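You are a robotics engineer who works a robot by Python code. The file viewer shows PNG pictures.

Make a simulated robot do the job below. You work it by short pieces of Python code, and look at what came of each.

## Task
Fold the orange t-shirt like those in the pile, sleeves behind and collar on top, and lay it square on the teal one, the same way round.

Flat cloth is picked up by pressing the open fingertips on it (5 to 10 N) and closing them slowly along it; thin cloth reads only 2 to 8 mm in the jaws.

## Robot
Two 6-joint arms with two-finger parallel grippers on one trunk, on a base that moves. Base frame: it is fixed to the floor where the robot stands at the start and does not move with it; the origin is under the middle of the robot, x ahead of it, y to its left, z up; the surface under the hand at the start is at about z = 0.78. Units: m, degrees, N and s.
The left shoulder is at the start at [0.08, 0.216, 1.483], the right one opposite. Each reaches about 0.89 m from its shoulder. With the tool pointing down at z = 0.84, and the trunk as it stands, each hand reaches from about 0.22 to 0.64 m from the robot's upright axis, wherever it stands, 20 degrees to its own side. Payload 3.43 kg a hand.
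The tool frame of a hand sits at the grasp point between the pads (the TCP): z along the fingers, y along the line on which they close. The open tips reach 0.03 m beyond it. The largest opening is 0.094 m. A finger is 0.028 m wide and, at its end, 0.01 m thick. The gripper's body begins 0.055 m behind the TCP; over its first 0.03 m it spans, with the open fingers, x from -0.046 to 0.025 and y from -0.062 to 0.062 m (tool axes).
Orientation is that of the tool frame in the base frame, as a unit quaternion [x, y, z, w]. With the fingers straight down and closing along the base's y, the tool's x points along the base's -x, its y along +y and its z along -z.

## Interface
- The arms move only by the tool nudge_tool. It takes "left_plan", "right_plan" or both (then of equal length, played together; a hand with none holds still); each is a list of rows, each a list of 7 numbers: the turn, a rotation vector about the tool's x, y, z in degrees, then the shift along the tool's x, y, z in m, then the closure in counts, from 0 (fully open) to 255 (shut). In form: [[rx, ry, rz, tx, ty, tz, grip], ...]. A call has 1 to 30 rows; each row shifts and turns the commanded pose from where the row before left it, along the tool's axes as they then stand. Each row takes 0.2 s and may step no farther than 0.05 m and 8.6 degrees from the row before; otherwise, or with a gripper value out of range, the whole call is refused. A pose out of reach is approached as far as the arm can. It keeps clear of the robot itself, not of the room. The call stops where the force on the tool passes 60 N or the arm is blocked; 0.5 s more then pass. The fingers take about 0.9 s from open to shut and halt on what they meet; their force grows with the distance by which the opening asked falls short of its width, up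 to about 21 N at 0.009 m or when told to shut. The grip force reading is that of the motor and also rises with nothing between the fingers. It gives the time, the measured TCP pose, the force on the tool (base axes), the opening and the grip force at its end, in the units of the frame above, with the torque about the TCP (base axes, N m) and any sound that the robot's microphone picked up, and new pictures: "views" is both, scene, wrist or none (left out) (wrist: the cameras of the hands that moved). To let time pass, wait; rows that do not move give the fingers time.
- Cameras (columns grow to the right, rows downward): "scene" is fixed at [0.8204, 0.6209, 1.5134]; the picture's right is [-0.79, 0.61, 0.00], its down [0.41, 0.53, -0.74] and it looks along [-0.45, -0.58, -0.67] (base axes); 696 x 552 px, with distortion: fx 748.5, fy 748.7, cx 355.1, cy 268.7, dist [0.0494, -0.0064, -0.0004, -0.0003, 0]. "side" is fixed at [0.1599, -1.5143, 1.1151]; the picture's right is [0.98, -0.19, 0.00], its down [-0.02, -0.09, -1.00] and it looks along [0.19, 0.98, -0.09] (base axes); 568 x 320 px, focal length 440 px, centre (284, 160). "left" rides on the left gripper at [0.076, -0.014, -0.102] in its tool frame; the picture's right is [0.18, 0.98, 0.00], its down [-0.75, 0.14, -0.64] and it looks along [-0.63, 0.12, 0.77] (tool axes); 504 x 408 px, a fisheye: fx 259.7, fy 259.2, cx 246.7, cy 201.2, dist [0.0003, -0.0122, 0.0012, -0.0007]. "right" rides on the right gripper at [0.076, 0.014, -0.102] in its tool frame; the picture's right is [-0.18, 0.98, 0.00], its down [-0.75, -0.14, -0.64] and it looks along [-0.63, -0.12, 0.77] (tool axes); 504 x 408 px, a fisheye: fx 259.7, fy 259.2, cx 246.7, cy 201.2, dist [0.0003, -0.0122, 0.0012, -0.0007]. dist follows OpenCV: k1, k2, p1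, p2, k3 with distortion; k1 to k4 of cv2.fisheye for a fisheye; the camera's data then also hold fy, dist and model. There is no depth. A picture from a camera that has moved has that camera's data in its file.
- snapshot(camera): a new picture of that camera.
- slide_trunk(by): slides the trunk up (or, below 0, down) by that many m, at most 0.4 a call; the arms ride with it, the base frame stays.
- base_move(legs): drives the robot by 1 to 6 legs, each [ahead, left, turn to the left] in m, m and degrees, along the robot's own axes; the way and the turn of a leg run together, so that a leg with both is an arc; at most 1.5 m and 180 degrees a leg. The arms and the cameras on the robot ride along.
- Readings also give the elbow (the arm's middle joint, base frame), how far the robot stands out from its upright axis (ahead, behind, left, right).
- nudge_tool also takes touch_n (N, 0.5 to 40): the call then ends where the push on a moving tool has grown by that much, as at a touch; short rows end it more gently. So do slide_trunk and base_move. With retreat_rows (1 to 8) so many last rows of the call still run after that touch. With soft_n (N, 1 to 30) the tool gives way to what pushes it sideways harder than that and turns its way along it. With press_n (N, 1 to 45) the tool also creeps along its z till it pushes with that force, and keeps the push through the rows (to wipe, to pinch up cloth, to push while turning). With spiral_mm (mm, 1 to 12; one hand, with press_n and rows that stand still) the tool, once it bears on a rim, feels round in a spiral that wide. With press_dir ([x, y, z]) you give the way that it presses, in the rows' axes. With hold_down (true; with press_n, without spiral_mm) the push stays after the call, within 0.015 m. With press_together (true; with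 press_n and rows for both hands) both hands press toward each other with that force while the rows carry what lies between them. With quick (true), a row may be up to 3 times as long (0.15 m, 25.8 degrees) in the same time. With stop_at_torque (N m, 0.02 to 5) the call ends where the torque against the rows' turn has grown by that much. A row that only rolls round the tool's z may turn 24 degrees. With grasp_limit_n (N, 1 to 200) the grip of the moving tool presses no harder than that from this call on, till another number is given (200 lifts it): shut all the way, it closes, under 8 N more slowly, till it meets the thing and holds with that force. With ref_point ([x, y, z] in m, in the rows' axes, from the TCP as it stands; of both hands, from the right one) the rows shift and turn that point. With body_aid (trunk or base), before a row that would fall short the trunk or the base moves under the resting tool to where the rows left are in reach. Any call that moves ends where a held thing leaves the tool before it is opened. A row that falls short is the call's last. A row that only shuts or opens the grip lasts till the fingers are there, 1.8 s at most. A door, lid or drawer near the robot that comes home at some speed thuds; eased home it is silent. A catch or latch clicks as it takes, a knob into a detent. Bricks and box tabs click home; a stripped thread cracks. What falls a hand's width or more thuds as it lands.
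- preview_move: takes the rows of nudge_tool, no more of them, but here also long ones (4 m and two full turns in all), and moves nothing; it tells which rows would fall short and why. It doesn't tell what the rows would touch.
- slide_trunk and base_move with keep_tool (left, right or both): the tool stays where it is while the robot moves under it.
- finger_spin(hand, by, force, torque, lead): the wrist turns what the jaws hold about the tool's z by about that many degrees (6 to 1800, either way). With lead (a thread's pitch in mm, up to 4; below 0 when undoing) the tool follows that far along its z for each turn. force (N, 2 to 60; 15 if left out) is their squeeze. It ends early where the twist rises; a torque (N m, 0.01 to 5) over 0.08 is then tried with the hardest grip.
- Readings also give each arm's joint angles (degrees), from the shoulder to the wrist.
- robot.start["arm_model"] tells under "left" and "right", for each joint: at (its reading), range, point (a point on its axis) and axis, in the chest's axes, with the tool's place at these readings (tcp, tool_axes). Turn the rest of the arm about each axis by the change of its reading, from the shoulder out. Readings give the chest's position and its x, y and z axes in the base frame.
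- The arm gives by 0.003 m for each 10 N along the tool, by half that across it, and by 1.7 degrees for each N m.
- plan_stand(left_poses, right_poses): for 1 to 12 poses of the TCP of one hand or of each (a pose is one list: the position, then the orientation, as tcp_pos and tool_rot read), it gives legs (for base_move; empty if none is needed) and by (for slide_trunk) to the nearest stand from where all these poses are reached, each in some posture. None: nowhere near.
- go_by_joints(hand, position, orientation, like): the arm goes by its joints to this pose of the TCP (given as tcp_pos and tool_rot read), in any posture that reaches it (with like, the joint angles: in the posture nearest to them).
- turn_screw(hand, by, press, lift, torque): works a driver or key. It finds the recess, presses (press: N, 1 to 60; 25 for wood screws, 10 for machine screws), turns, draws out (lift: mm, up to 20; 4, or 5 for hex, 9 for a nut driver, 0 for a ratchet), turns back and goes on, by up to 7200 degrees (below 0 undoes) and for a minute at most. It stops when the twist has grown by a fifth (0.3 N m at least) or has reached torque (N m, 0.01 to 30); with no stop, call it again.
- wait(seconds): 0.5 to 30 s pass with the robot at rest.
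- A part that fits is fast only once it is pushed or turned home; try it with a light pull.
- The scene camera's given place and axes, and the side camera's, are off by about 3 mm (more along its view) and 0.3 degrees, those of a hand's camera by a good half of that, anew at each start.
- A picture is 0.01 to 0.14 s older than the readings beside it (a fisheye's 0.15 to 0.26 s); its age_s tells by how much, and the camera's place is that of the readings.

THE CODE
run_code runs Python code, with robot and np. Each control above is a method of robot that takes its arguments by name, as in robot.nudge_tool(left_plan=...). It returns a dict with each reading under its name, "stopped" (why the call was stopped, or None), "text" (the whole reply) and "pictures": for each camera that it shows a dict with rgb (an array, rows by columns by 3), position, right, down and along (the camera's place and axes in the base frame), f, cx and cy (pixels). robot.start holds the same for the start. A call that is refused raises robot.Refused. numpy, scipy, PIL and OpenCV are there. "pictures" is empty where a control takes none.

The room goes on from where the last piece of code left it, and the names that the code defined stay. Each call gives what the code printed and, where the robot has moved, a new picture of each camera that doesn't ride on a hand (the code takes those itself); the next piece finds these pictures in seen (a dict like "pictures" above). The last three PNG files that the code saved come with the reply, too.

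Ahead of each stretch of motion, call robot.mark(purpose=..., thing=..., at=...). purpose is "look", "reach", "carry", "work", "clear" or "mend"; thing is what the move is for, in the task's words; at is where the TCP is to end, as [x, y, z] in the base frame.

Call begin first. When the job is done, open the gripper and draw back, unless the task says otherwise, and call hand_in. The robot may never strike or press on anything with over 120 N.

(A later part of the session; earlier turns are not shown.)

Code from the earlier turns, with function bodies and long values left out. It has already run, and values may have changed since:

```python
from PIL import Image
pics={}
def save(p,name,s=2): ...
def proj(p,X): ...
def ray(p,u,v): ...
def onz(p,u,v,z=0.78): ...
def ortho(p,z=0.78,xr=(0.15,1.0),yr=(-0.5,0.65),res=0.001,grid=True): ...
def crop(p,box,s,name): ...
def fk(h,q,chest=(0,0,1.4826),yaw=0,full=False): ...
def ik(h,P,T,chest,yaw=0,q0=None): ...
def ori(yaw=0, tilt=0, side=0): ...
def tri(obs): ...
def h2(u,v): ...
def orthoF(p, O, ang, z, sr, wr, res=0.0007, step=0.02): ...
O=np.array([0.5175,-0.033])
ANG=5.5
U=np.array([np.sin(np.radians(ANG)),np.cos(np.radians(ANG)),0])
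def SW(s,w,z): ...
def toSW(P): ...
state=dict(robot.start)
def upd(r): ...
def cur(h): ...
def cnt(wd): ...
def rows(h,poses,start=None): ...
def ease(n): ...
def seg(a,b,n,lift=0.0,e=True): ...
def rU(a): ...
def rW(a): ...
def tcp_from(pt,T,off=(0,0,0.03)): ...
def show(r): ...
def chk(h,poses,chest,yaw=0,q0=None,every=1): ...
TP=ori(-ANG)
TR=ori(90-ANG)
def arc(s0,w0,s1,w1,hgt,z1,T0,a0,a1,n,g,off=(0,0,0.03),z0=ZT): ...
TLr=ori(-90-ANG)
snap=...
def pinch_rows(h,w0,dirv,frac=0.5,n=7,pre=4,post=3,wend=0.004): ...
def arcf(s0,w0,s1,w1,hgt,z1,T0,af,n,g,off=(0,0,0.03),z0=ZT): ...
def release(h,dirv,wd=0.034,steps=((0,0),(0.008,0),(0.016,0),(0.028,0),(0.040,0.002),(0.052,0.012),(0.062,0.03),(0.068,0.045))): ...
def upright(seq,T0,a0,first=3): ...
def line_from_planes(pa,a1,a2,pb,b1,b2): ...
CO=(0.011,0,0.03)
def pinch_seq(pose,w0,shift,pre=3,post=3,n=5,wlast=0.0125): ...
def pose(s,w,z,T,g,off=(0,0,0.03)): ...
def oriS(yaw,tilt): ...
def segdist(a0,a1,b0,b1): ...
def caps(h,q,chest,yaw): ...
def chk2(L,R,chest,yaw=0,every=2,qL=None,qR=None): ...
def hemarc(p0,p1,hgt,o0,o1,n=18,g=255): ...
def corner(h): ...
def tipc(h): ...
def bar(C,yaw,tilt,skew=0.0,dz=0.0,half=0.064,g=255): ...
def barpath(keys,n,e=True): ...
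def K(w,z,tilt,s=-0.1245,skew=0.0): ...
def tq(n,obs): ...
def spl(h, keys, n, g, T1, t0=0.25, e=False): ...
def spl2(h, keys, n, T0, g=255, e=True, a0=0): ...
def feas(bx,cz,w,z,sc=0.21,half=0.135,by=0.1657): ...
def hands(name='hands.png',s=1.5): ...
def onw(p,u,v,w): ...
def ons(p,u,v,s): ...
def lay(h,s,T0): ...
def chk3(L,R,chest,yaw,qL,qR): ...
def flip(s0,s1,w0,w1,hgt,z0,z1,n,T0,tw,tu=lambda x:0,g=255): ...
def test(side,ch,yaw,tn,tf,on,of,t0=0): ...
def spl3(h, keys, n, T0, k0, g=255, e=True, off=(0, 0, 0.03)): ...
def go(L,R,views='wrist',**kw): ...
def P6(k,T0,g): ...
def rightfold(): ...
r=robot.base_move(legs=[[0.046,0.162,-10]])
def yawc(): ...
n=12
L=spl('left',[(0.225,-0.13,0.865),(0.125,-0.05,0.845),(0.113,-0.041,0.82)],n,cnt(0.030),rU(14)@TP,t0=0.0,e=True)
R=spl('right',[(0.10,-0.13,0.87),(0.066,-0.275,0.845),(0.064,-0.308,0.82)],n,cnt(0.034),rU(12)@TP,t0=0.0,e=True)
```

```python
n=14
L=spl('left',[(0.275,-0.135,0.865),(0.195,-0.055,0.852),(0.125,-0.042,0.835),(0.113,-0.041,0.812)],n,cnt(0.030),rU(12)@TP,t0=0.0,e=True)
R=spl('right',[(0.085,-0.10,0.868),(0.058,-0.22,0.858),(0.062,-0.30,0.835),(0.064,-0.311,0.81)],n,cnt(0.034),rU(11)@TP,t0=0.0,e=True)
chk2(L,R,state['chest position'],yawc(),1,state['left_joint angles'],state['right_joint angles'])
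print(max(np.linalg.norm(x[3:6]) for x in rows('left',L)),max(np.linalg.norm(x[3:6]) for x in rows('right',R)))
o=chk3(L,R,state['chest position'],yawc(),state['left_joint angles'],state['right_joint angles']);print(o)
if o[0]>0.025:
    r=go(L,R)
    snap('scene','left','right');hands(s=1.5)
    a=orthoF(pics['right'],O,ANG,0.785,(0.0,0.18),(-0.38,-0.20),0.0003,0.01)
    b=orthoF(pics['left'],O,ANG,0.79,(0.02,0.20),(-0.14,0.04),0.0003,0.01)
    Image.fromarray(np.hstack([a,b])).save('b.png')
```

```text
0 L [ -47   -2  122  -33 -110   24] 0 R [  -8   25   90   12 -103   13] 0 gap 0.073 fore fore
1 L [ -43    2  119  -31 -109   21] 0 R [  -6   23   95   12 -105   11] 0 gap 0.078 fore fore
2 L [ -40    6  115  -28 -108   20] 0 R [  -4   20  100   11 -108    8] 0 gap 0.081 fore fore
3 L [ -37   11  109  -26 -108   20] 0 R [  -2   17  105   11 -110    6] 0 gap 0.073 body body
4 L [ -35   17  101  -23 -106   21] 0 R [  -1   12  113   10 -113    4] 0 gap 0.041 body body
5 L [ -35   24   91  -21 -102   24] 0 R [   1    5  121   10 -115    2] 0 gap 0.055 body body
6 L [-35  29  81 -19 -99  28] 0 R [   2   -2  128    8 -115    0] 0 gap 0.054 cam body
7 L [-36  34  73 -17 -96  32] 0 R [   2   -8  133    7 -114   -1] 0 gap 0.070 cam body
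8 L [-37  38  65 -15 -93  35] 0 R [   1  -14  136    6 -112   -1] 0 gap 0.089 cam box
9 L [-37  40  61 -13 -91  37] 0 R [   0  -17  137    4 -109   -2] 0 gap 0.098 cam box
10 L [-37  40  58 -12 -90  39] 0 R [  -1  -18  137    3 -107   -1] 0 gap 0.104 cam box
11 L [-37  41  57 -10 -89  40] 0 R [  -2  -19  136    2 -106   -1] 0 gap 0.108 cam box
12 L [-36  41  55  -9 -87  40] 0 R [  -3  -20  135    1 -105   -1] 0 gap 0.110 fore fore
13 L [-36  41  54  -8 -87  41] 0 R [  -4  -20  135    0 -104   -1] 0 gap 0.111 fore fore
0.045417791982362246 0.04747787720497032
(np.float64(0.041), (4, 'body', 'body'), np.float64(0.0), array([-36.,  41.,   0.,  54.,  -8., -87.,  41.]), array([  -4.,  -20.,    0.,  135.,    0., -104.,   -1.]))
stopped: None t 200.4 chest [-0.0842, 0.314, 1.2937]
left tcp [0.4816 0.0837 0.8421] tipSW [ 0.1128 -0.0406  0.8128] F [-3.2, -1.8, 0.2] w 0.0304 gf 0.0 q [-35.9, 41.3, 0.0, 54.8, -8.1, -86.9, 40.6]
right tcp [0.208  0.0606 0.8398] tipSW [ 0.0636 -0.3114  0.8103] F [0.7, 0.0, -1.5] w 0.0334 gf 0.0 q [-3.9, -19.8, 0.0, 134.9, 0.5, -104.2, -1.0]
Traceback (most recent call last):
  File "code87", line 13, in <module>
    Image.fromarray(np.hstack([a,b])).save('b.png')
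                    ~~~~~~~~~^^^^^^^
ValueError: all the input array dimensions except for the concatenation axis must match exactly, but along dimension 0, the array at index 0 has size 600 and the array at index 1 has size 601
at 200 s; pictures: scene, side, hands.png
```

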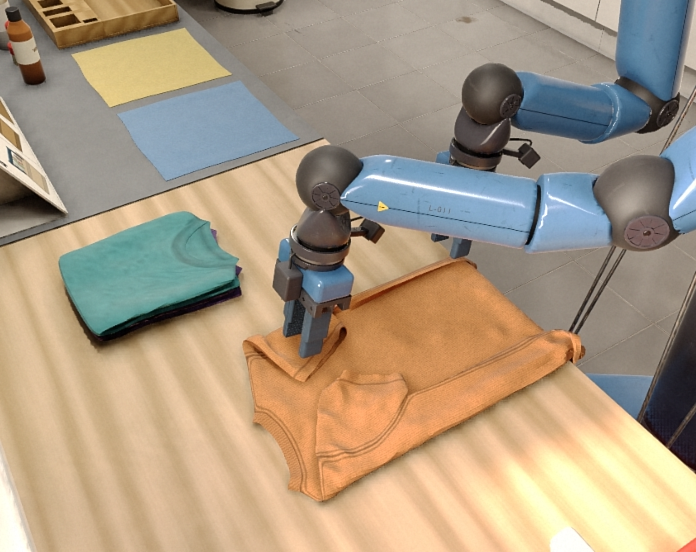

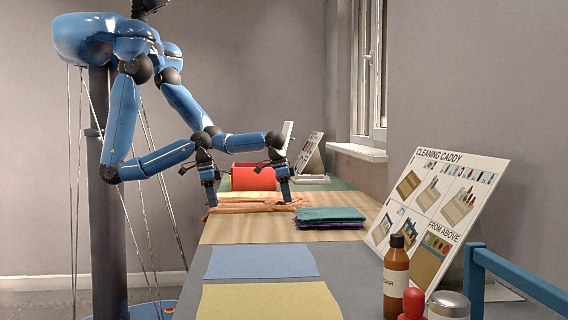

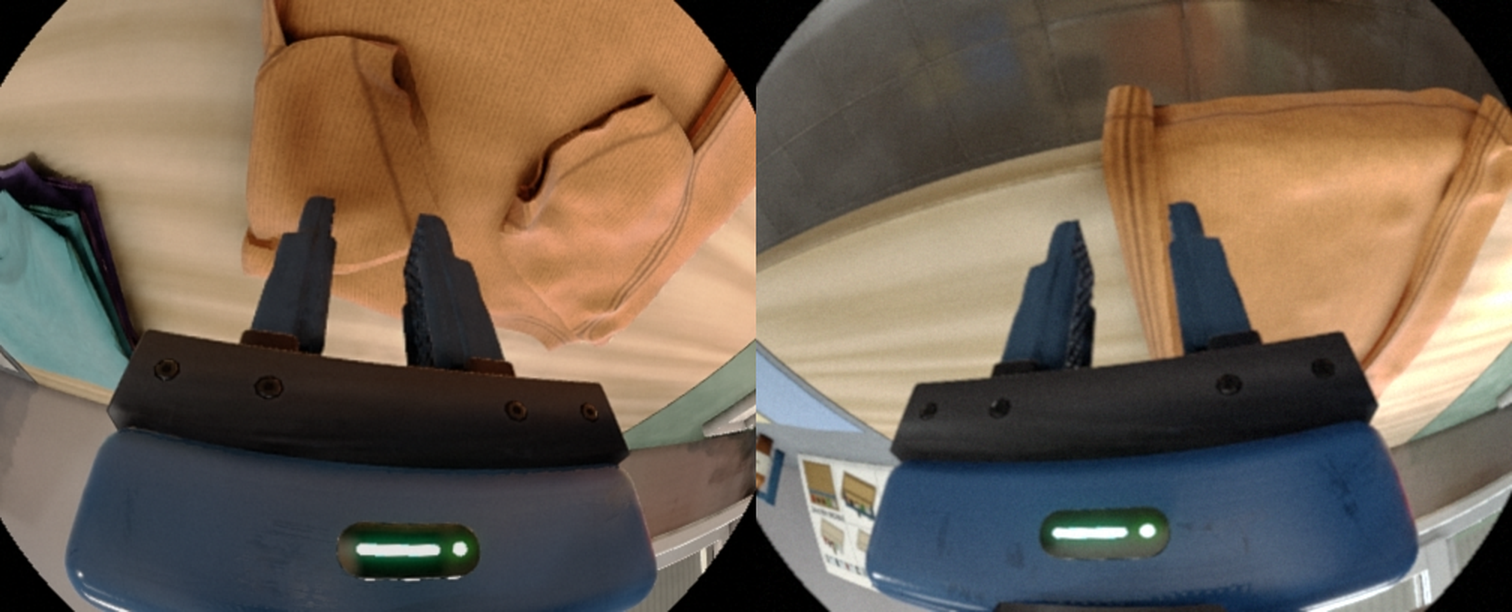

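```python
def hs(*ims):
    h=min(i.shape[0] for i in ims);return Image.fromarray(np.hstack([i[:h] for i in ims]))
a=orthoF(pics['right'],O,ANG,0.787,(0.0,0.18),(-0.38,-0.20),0.0003,0.01)
b=orthoF(pics['left'],O,ANG,0.79,(0.02,0.20),(-0.14,0.04),0.0003,0.01)
hs(a,b).save('b.png')
for z in (0.782,0.786,0.79):
    print(z,'outer',toSW(onz(pics['right'],(1106-756)/1.5,185/1.5,z)).round(4),'inner',toSW(onz(pics['right'],(1167-756)/1.5,185/1.5,z)).round(4))
```

```text
0.782 outer [ 0.0579 -0.3192  0.782 ] inner [ 0.0841 -0.314   0.782 ]
0.786 outer [ 0.0585 -0.3218  0.786 ] inner [ 0.0839 -0.3167  0.786 ]
0.79 outer [ 0.059  -0.3243  0.79  ] inner [ 0.0838 -0.3194  0.79  ]
at 200 s; pictures: b.png
```

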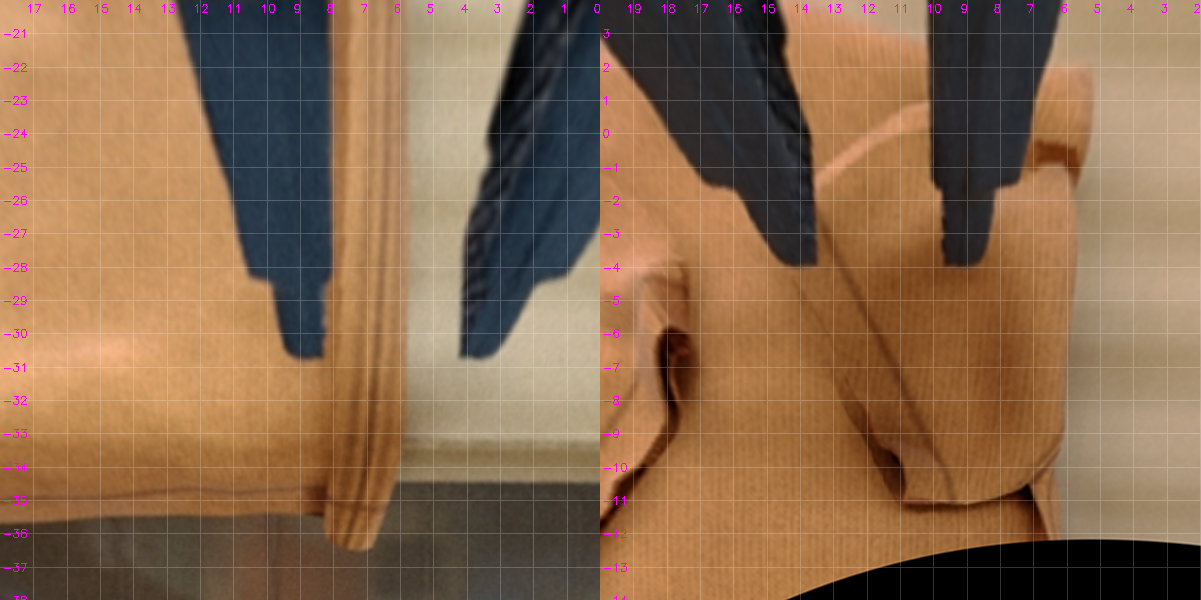

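```python
TRn=rU(6)@TP;TLf=rU(12)@TP
wl,wr=0.030,0.034
a=(cur('left')[0],cur('left')[1],cnt(wl));b=(cur('right')[0],cur('right')[1],cnt(wr))
pL=pose(0.115,-0.048,0.788,TLf,cnt(wl),CO);pR=pose(0.0705,-0.323,0.784,TRn,cnt(wr),CO)
pR1=pose(0.0705,-0.323,0.800,rU(9)@TP,cnt(wr),CO);pL1=pose(0.115,-0.049,0.802,TLf,cnt(wl),CO)
r=go([pL1]+seg(pL1,pL,2),[pR1]+seg(pR1,pR,2),views='none')
if r is not None and r['stopped'] is None:
    L=pinch_seq(pose(0.115,-0.048,0.786,TLf,0,CO),wl,U*0.011,pre=3,post=3,n=5)
    R=pinch_seq(pose(0.0705,-0.323,0.783,TRn,0,CO),wr,U*0.0135,pre=3,post=3,n=5)
    a=np.radians(9)
    r=robot.nudge_tool(left_plan=rows('left',L),right_plan=rows('right',R),press_n=6,press_dir=[float(np.sin(a)),0,float(np.cos(a))],views='wrist');show(r);print(corner('left'),corner('right'))
    snap('scene','left','right');hands(s=1.5)
    im=orthoF(pics['scene'],O,ANG,0.785,(-0.02,0.42),(-0.40,0.10),0.0005,0.02); Image.fromarray(im).save('ortho.png')
```

```text
stopped: None t 201.3 chest [-0.084, 0.314, 1.2937]
left tcp [0.4849 0.0852 0.8192] tipSW [ 0.1144 -0.0376  0.7898] F [0.0, -0.8, -0.3] w 0.0306 gf 0.0 q [-35.4, 41.7, 0.0, 49.9, -7.5, -82.3, 40.7]
right tcp [0.2109 0.0673 0.8146] tipSW [ 0.0704 -0.3116  0.7848] F [0.1, -0.6, 0.1] w 0.0334 gf 0.0 q [-6.1, -17.7, 0.0, 129.1, -0.4, -105.2, 1.3]
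stopped: None t 204.4 chest [-0.0854, 0.3144, 1.2938]
left tcp [0.4859 0.0952 0.8158] tipSW [ 0.1246 -0.0373  0.7865] F [0.6, -1.1, 5.1] w 0.0022 gf 20.9 q [-34.8, 40.4, 0.0, 51.6, -8.0, -82.6, 40.0]
right tcp [0.2113 0.0802 0.813 ] tipSW [ 0.0834 -0.3125  0.7832] F [-0.6, -2.7, 7.4] w 0.0055 gf 4.0 q [-8.9, -17.7, 0.0, 128.7, -0.3, -105.0, 4.1]
[ 0.1246593  -0.04803903  0.78413726] [ 0.08346485 -0.32340213  0.78200432]
at 205 s; pictures: scene, side, hands.png, ortho.png
```

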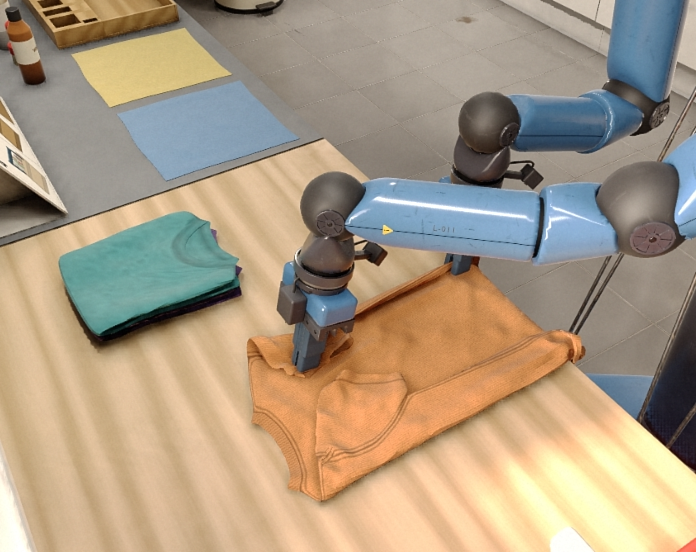

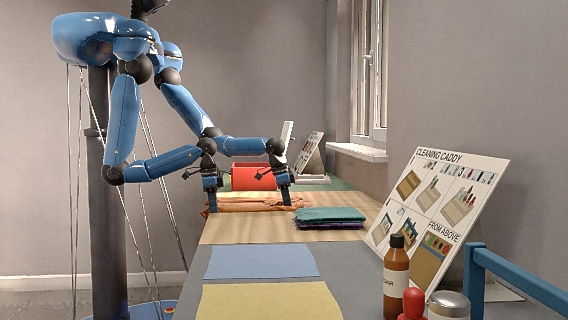

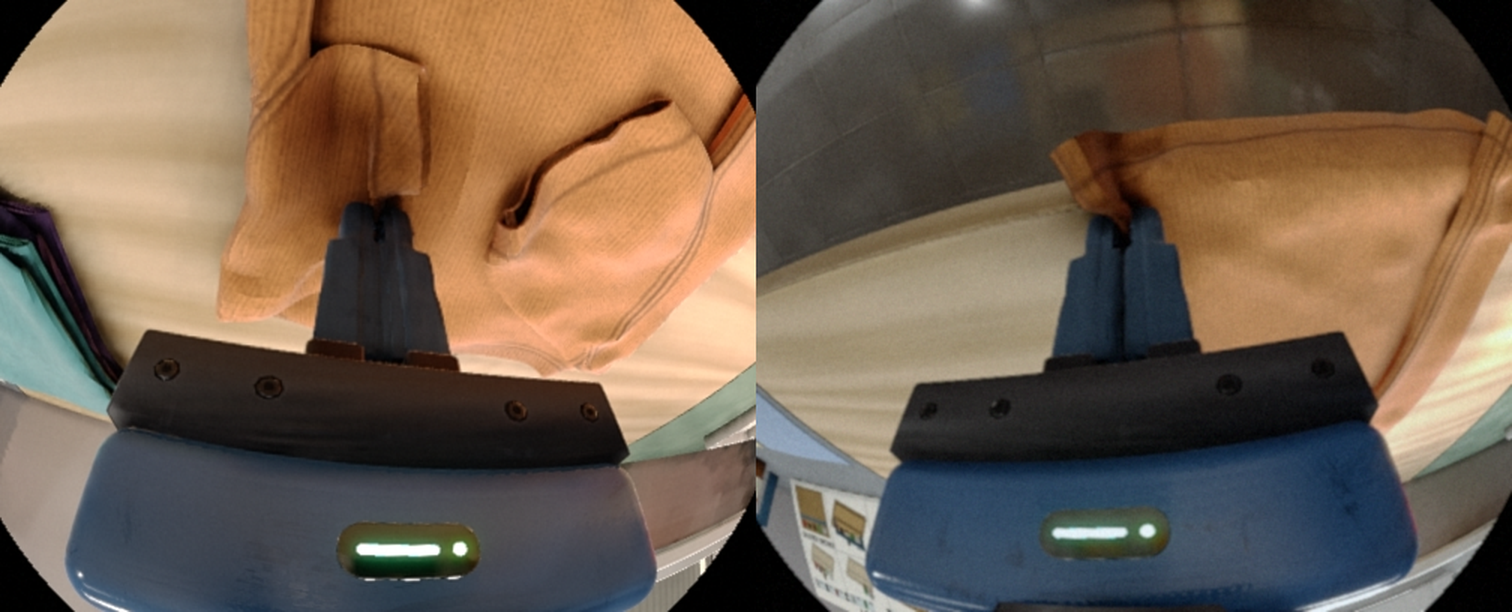

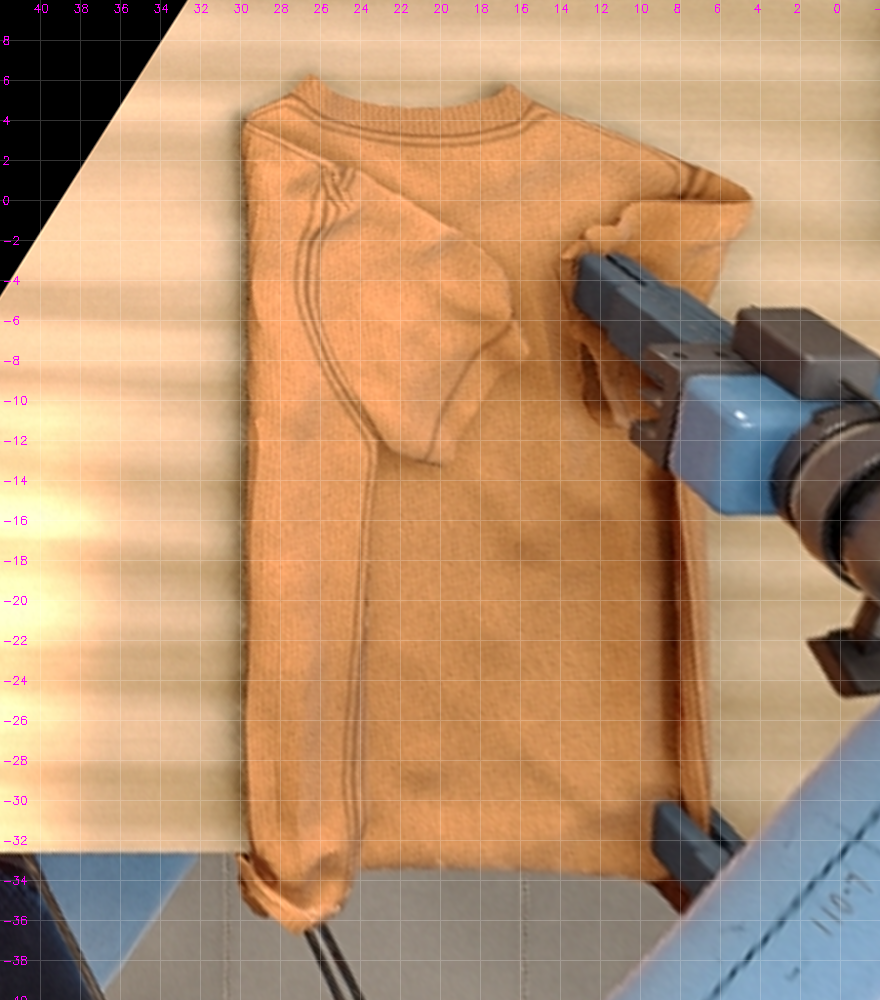

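```python
n=8
R=spl3('right',[(0.087,-0.313,0.797,13,-4,0),(0.099,-0.313,0.810,19,-12,0),(0.117,-0.313,0.816,24,-20,0)],n,TP,(6,0,0))
L=spl3('left',[(0.122,-0.037,0.82,13,0,0),(0.119,-0.037,0.862,15,-3,0),(0.122,-0.037,0.902,16,-6,0)],n,TP,(12,0,0))
chk2(L,R,state['chest position'],yawc(),3,state['left_joint angles'],state['right_joint angles'])
robot.mark(purpose='work',thing='right side and sleeve of the orange t-shirt (fold onto the back)',at=[float(x) for x in SW(0.16,-0.313,0.82)])
r=go(L,R)
snap('scene','left','right');hands(s=1.5)
crop(pics['scene'],(225,230,625,530),3,'c.png')
```

```text
0 L [-35  41  53  -8 -84  40] 0 R [ -10  -19  130   -1 -104    5] 0 gap 0.094 fore fore
3 L [-35  39  63  -8 -91  39] 0 R [-21 -23 134 -12 -98  12] 0 gap 0.086 fore fore
6 L [-34  38  74  -6 -97  38] 0 R [-39 -23 133 -27 -99  23] 0 gap 0.064 fore fore
7 L [-34  38  76  -5 -98  38] 0 R [-42 -23 132 -30 -99  25] 0 gap 0.058 upper fore
stopped: None t 206.6 chest [-0.0842, 0.314, 1.2937]
left tcp [0.4861 0.0972 0.927 ] tipSW [ 0.1238 -0.0357  0.8982] F [-2.8, -0.8, -3.3] w 0.0022 gf 21.0 q [-33.9, 38.0, 0.0, 75.4, -5.4, -97.8, 37.9]
right tcp [0.2054 0.1243 0.839 ] tipSW [ 0.1174 -0.3134  0.8133] F [1.8, -0.7, -2.3] w 0.0048 gf 3.4 q [-42.5, -23.3, 0.0, 132.3, -30.1, -98.6, 25.5]
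at 207 s; pictures: scene, side, hands.png, c.png
```

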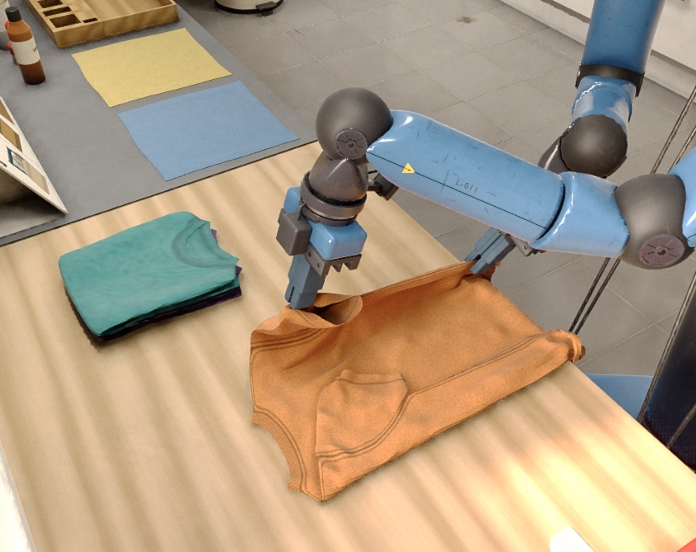

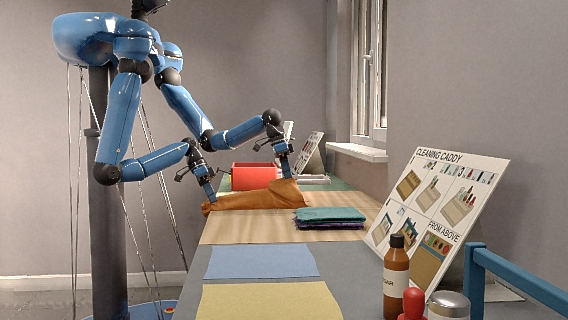

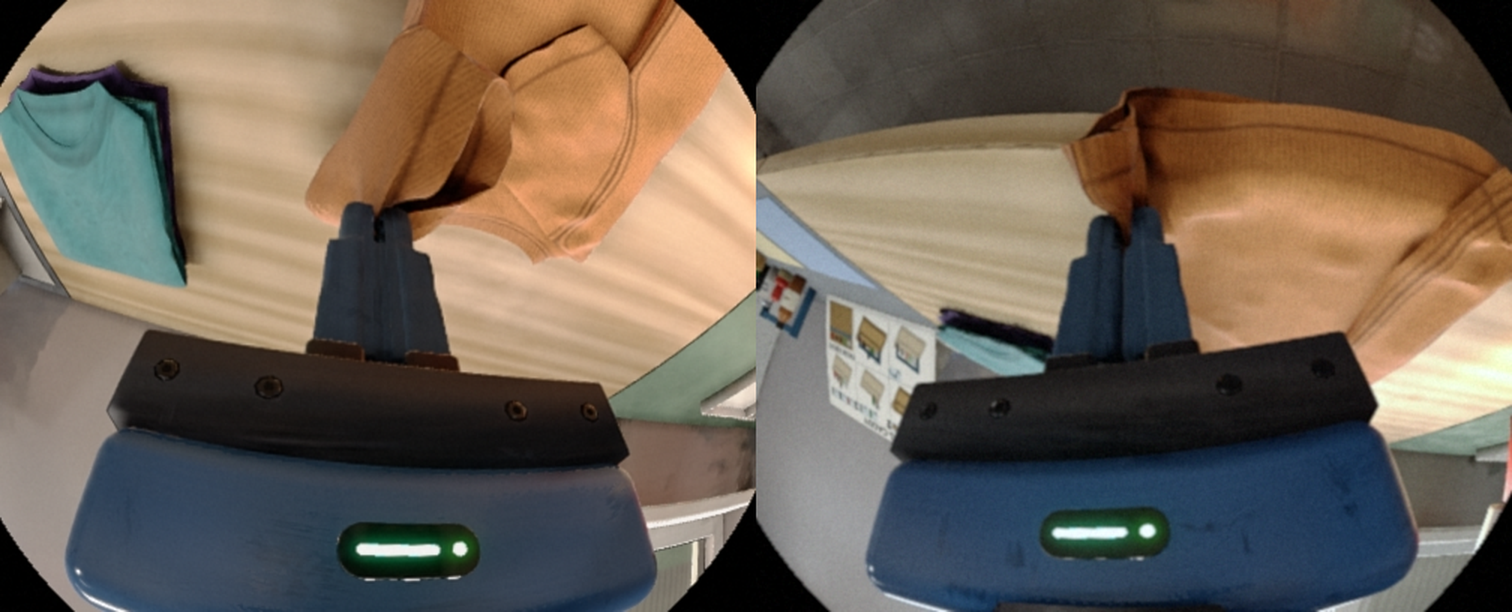

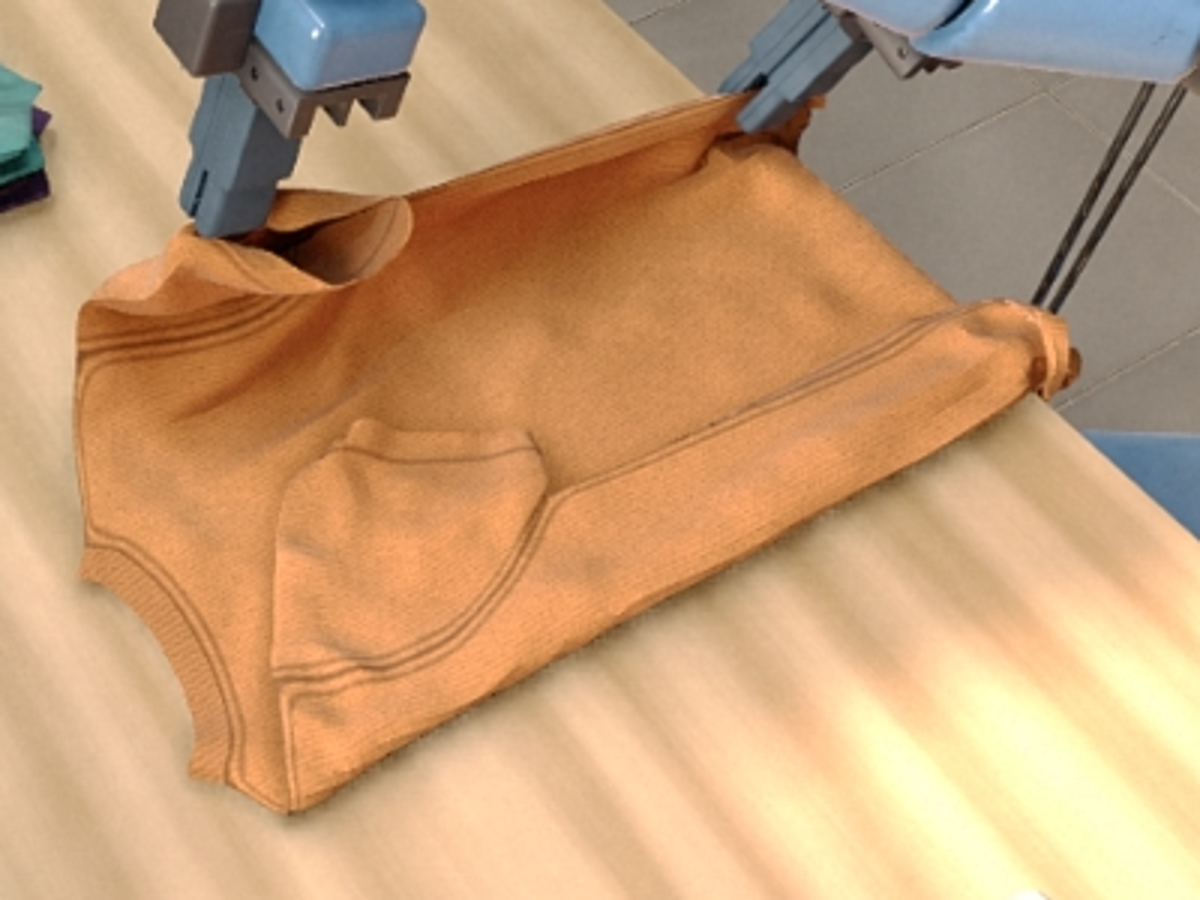

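```python
n=10
R=spl3('right',[(0.133,-0.313,0.816,26,-28,0),(0.147,-0.313,0.811,28,-36,0),(0.157,-0.313,0.804,28,-42,0)],n,TP,(24,-20,0))
L=spl3('left',[(0.178,-0.037,0.892,14,-15,0),(0.222,-0.037,0.858,12,-23,0),(0.245,-0.037,0.812,10,-27,0)],n,TP,(16,-6,0))
chk2(L,R,state['chest position'],yawc(),3,state['left_joint angles'],state['right_joint angles'])
r=go(L,R)
snap('scene','left','right');hands(s=1.5)
a=orthoF(pics['scene'],O,ANG,0.785,(0.04,0.36),(-0.40,0.10),0.0005,0.02)
b=orthoF(pics['left'],O,ANG,0.785,(0.04,0.36),(-0.40,0.10),0.0005,0.02)
hs(a,b).save('ortho.png')
```

```text
0 L [-32  36  79  -3 -98  37] 0 R [ -44  -22  131  -32 -100   27] 0 gap 0.060 upper fore
3 L [-25  29  89   7 -98  33] 0 R [ -53  -19  127  -40 -105   29] 0 gap 0.064 upper fore
6 L [-16  23  89  18 -92  27] 0 R [ -60  -15  119  -47 -109   31] 0 gap 0.060 upper fore
9 L [-13  21  85  22 -87  23] 0 R [ -62  -13  114  -50 -112   31] 0 gap 0.052 upper fore
stopped: None t 209.3 chest [-0.0842, 0.3142, 1.2937]
left tcp [0.4994 0.2283 0.8372] tipSW [ 0.2449 -0.0377  0.8109] F [-1.2, -0.4, 0.5] w 0.002 gf 21.1 q [-12.9, 20.6, 0.0, 85.0, 21.9, -86.7, 22.8]
right tcp [0.2091 0.1725 0.8238] tipSW [ 0.1572 -0.3127  0.8041] F [2.0, 0.9, -2.5] w 0.0046 gf 3.0 q [-62.1, -12.9, 0.0, 114.2, -50.2, -111.7, 31.0]
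at 209 s; pictures: scene, side, hands.png, ortho.png
```

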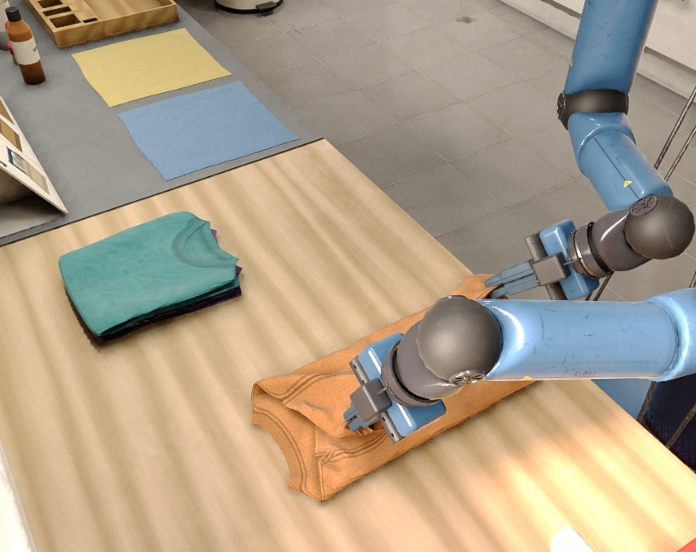

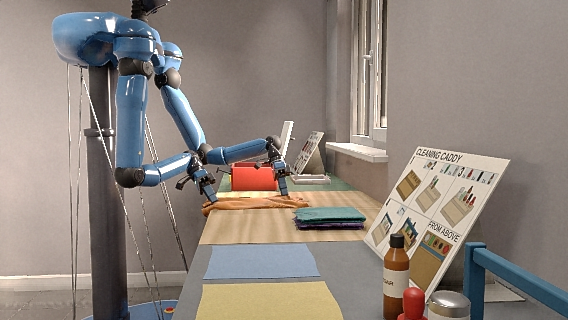

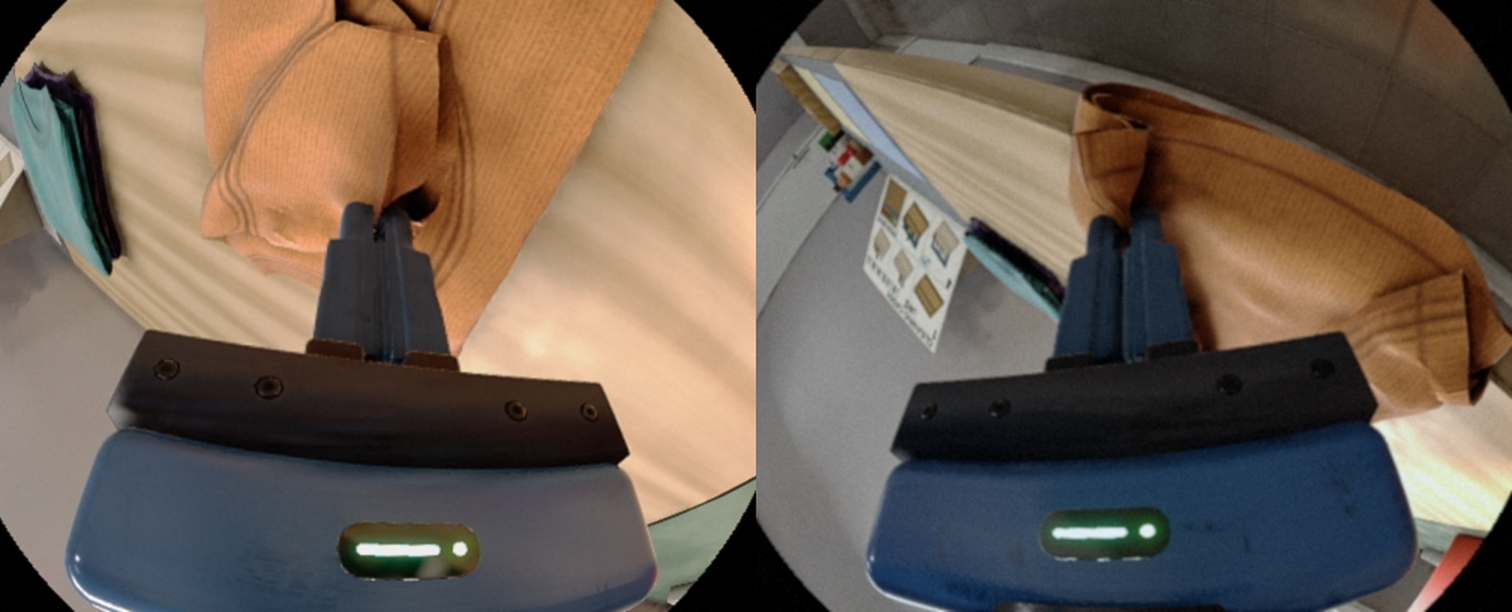

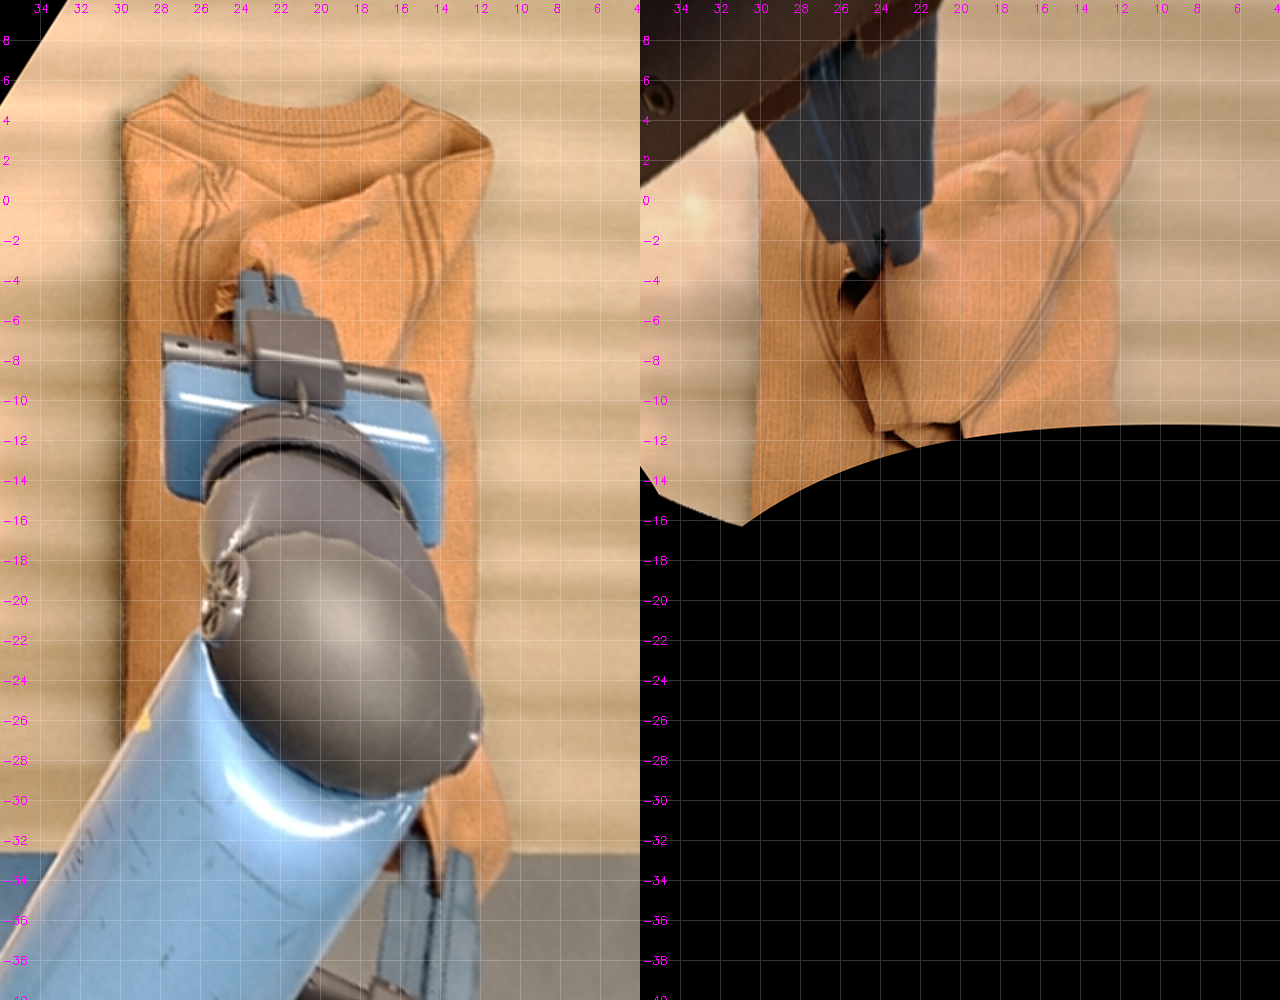

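```python
R=[P6(k,TP,g) for k,g in (((0.164,-0.313,0.803,28,-42,0),255),((0.171,-0.313,0.802,28,-42,0),255),((0.175,-0.313,0.802,28,-42,0),255))]
L=[P6(k,TP,g) for k,g in (((0.247,-0.037,0.809,10,-27,0),255),((0.249,-0.037,0.807,10,-27,0),255),((0.250,-0.037,0.806,10,-27,0),255))]
R+=[P6(k,TP,cnt(g)) for k,g in (((0.176,-0.313,0.803,28,-42,0),0.014),((0.178,-0.313,0.805,28,-42,0),0.022),((0.181,-0.313,0.807,28,-42,0),0.024),((0.191,-0.313,0.811,28,-40,0),0.024),((0.203,-0.313,0.819,28,-35,0),0.024),((0.212,-0.309,0.835,28,-28,0),0.026),((0.212,-0.298,0.853,27,-21,0),0.03))]
L+=[P6(k,TP,cnt(g)) for k,g in (((0.251,-0.037,0.806,10,-27,0),0.014),((0.253,-0.037,0.807,10,-27,0),0.022),((0.256,-0.037,0.809,10,-27,0),0.026),((0.266,-0.037,0.814,10,-26,0),0.026),((0.280,-0.036,0.825,10,-23,0),0.026),((0.295,-0.033,0.843,10,-17,0),0.028),((0.305,-0.028,0.862,9,-10,0),0.03))]
chk2(L,R,state['chest position'],yawc(),2,state['left_joint angles'],state['right_joint angles'])
r=go(L[:3],R[:3],views='none')
robot.mark(purpose='clear',thing='right flap of the orange t-shirt',at=[float(x) for x in R[-1][0]])
r=go(L[3:],R[3:])
snap('scene','left','right');hands(s=1.5)
a=orthoF(pics['scene'],O,ANG,0.787,(0.04,0.36),(-0.40,0.10),0.0005,0.02)
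b=orthoF(pics['right'],O,ANG,0.787,(0.04,0.36),(-0.40,0.10),0.0005,0.02)
hs(a,b).save('ortho.png')
```

```text
0 L [-13  21  84  22 -87  22] 0 R [ -63  -12  113  -50 -112   32] 0 gap 0.046 upper fore
2 L [-12  20  84  22 -86  22] 0 R [ -64  -11  112  -50 -113   33] 0 gap 0.037 upper fore
4 L [-12  20  85  22 -87  22] 0 R [ -64  -10  112  -50 -114   32] 0 gap 0.035 upper fore
6 L [-11  20  87  22 -89  21] 0 R [ -65   -9  113  -49 -114   33] 0 gap 0.030 upper fore
8 L [-11  23  91  13 -98  21] 0 R [ -63   -9  122  -42 -113   34] 0 gap 0.043 upper fore
9 L [ -13   26   90    7 -104   21] 0 R [ -58   -9  127  -37 -112   32] 0 gap 0.057 upper fore
NOT RUN: right hand would fall short: row 1, 2, 3 (row 1: the arm would meet the robot's body; short by 0.004 m and 0.0 degrees; no clear posture reaches the last pose from here; it does with the base 0.0 m ahead and 0.1 to the left; it does with the tool turned by [14.0, 3.0, 5.0] degrees about the base axes; with body_aid the robot looks for a place from which the rows are in reach)
NOT RUN: right hand would fall short: row 1, 3, 4 (row 1: the arm would meet the robot's body; short by 0.016 m and 0.0 degrees; another posture of the arm reaches the last pose; with body_aid the robot looks for a place from which the rows are in reach)
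at 209 s; pictures: scene, side, hands.png, ortho.png
```

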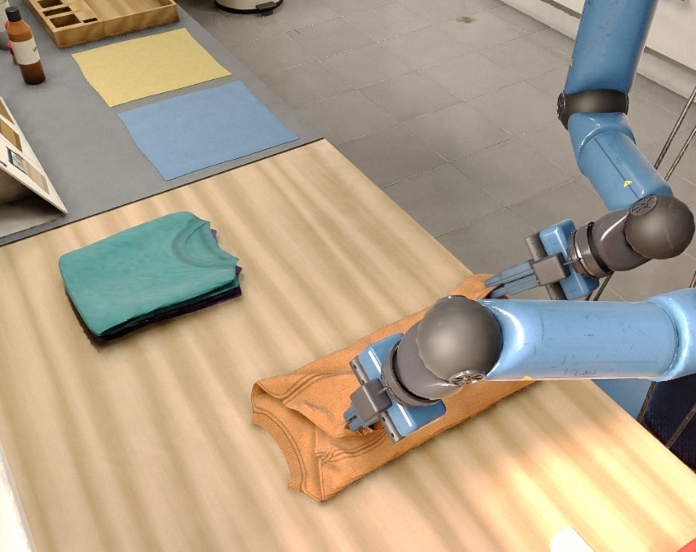

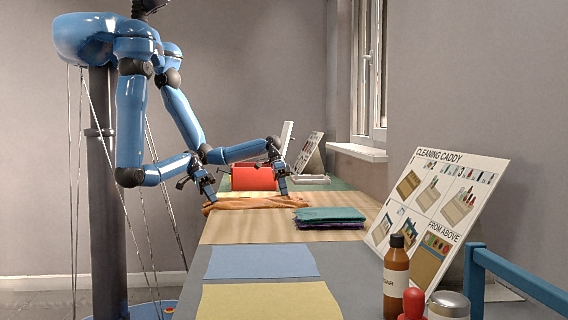

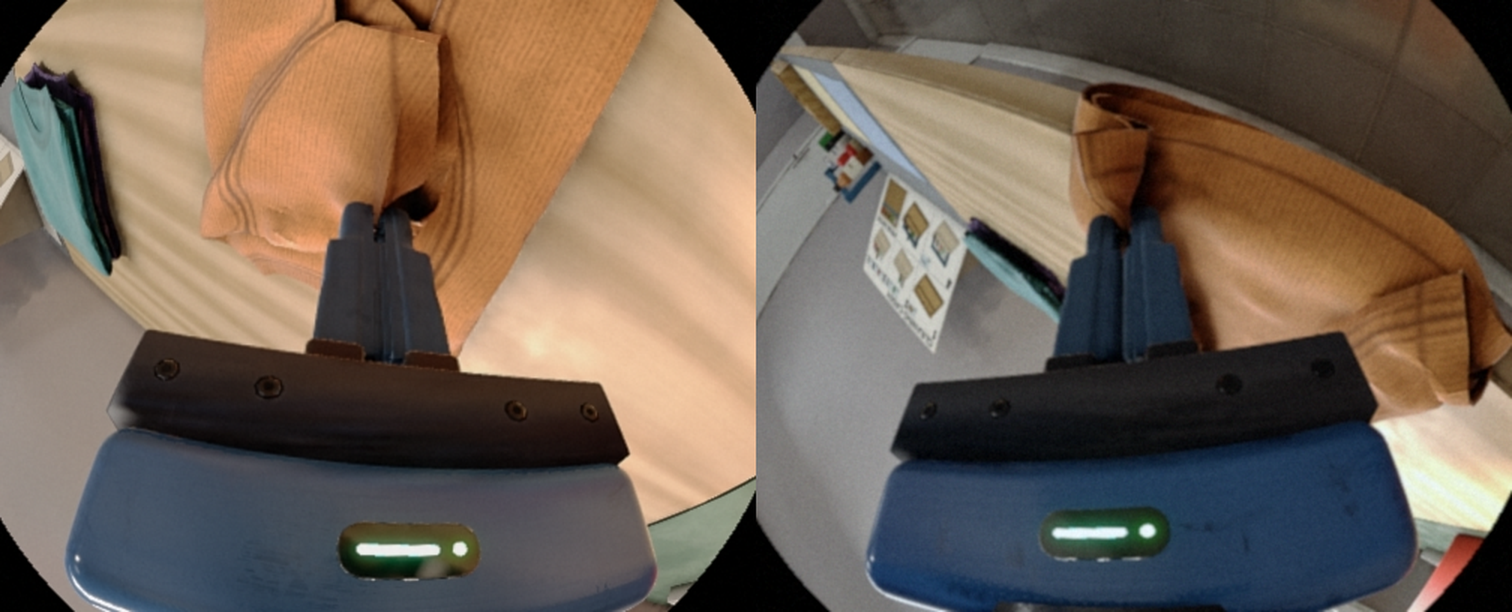

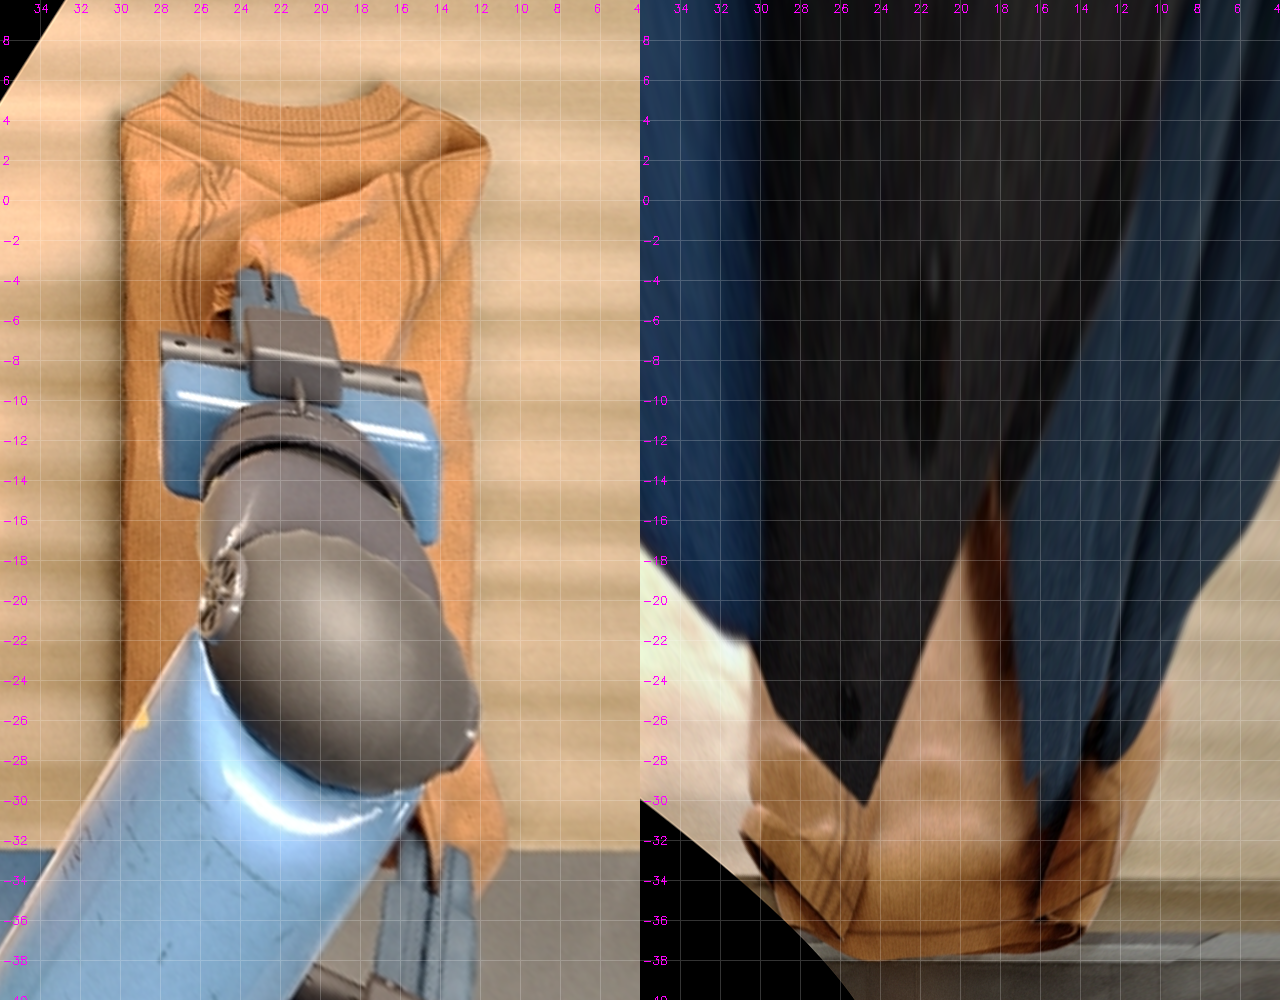

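```python
R=[P6(k,TP,g) for k,g in (((0.164,-0.313,0.803,27,-39.5,0),255),((0.171,-0.313,0.802,26,-37,0),255),((0.175,-0.313,0.801,26,-35.5,0),255))]
R+=[P6(k,TP,cnt(g)) for k,g in (((0.176,-0.313,0.802,26,-35,0),0.014),((0.178,-0.313,0.804,26,-34,0),0.022),((0.181,-0.313,0.805,26,-33,0),0.024),((0.191,-0.312,0.807,25,-29,0),0.024),((0.203,-0.309,0.814,24,-24,0),0.024),((0.212,-0.302,0.830,23,-18,0),0.026),((0.212,-0.288,0.85,22,-12,0),0.03))]
pv=robot.preview_move(left_plan=rows('left',L),right_plan=rows('right',R));print(pv['text'][:400])
if pv['text'].startswith('every'):
    robot.mark(purpose='work',thing='right side of the orange t-shirt (finish the fold)',at=[float(x) for x in R[2][0]])
    r=go(L[:3],R[:3],views='none')
    if r is not None:
        robot.mark(purpose='clear',thing='right flap of the orange t-shirt',at=[float(x) for x in R[-1][0]])
        r=go(L[3:],R[3:])
    snap('scene','left','right');hands(s=1.5)
    a=orthoF(pics['scene'],O,ANG,0.787,(0.04,0.36),(-0.40,0.10),0.0005,0.02)
    b=orthoF(pics['right'],O,ANG,0.787,(0.04,0.36),(-0.40,0.10),0.0005,0.02)
    hs(a,b).save('ortho.png')
```

```text
every row is in reach
stopped: None t 210.3 chest [-0.0843, 0.314, 1.2937]
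left tcp [0.5008 0.2331 0.8329] tipSW [ 0.2497 -0.037   0.8067] F [-0.9, -0.8, 0.4] w 0.002 gf 20.8 q [-12.1, 20.4, 0.0, 84.4, 22.5, -86.3, 22.0]
right tcp [0.2107 0.1881 0.8224] tipSW [ 0.175  -0.3133  0.8005] F [2.2, 0.8, -2.2] w 0.0046 gf 3.4 q [-61.3, -12.0, 0.0, 115.9, -44.8, -111.2, 33.8]
stopped: None t 212.5 chest [-0.0845, 0.3146, 1.2937]
left tcp [0.5147 0.2788 0.8912] tipSW [ 0.305 -0.028  0.862] F [-0.5, -1.1, -2.2] w 0.0299 gf 0.0 q [-12.9, 26.0, 0.0, 90.2, 6.8, -104.3, 20.9]
right tcp [0.2412 0.2126 0.8772] tipSW [ 0.2122 -0.2874  0.85  ] F [0.5, 0.3, -3.2] w 0.0297 gf 0.0 q [-49.0, -8.5, 0.0, 129.8, -25.1, -111.0, 30.6]
at 212 s; pictures: scene, side, hands.png, ortho.png
```

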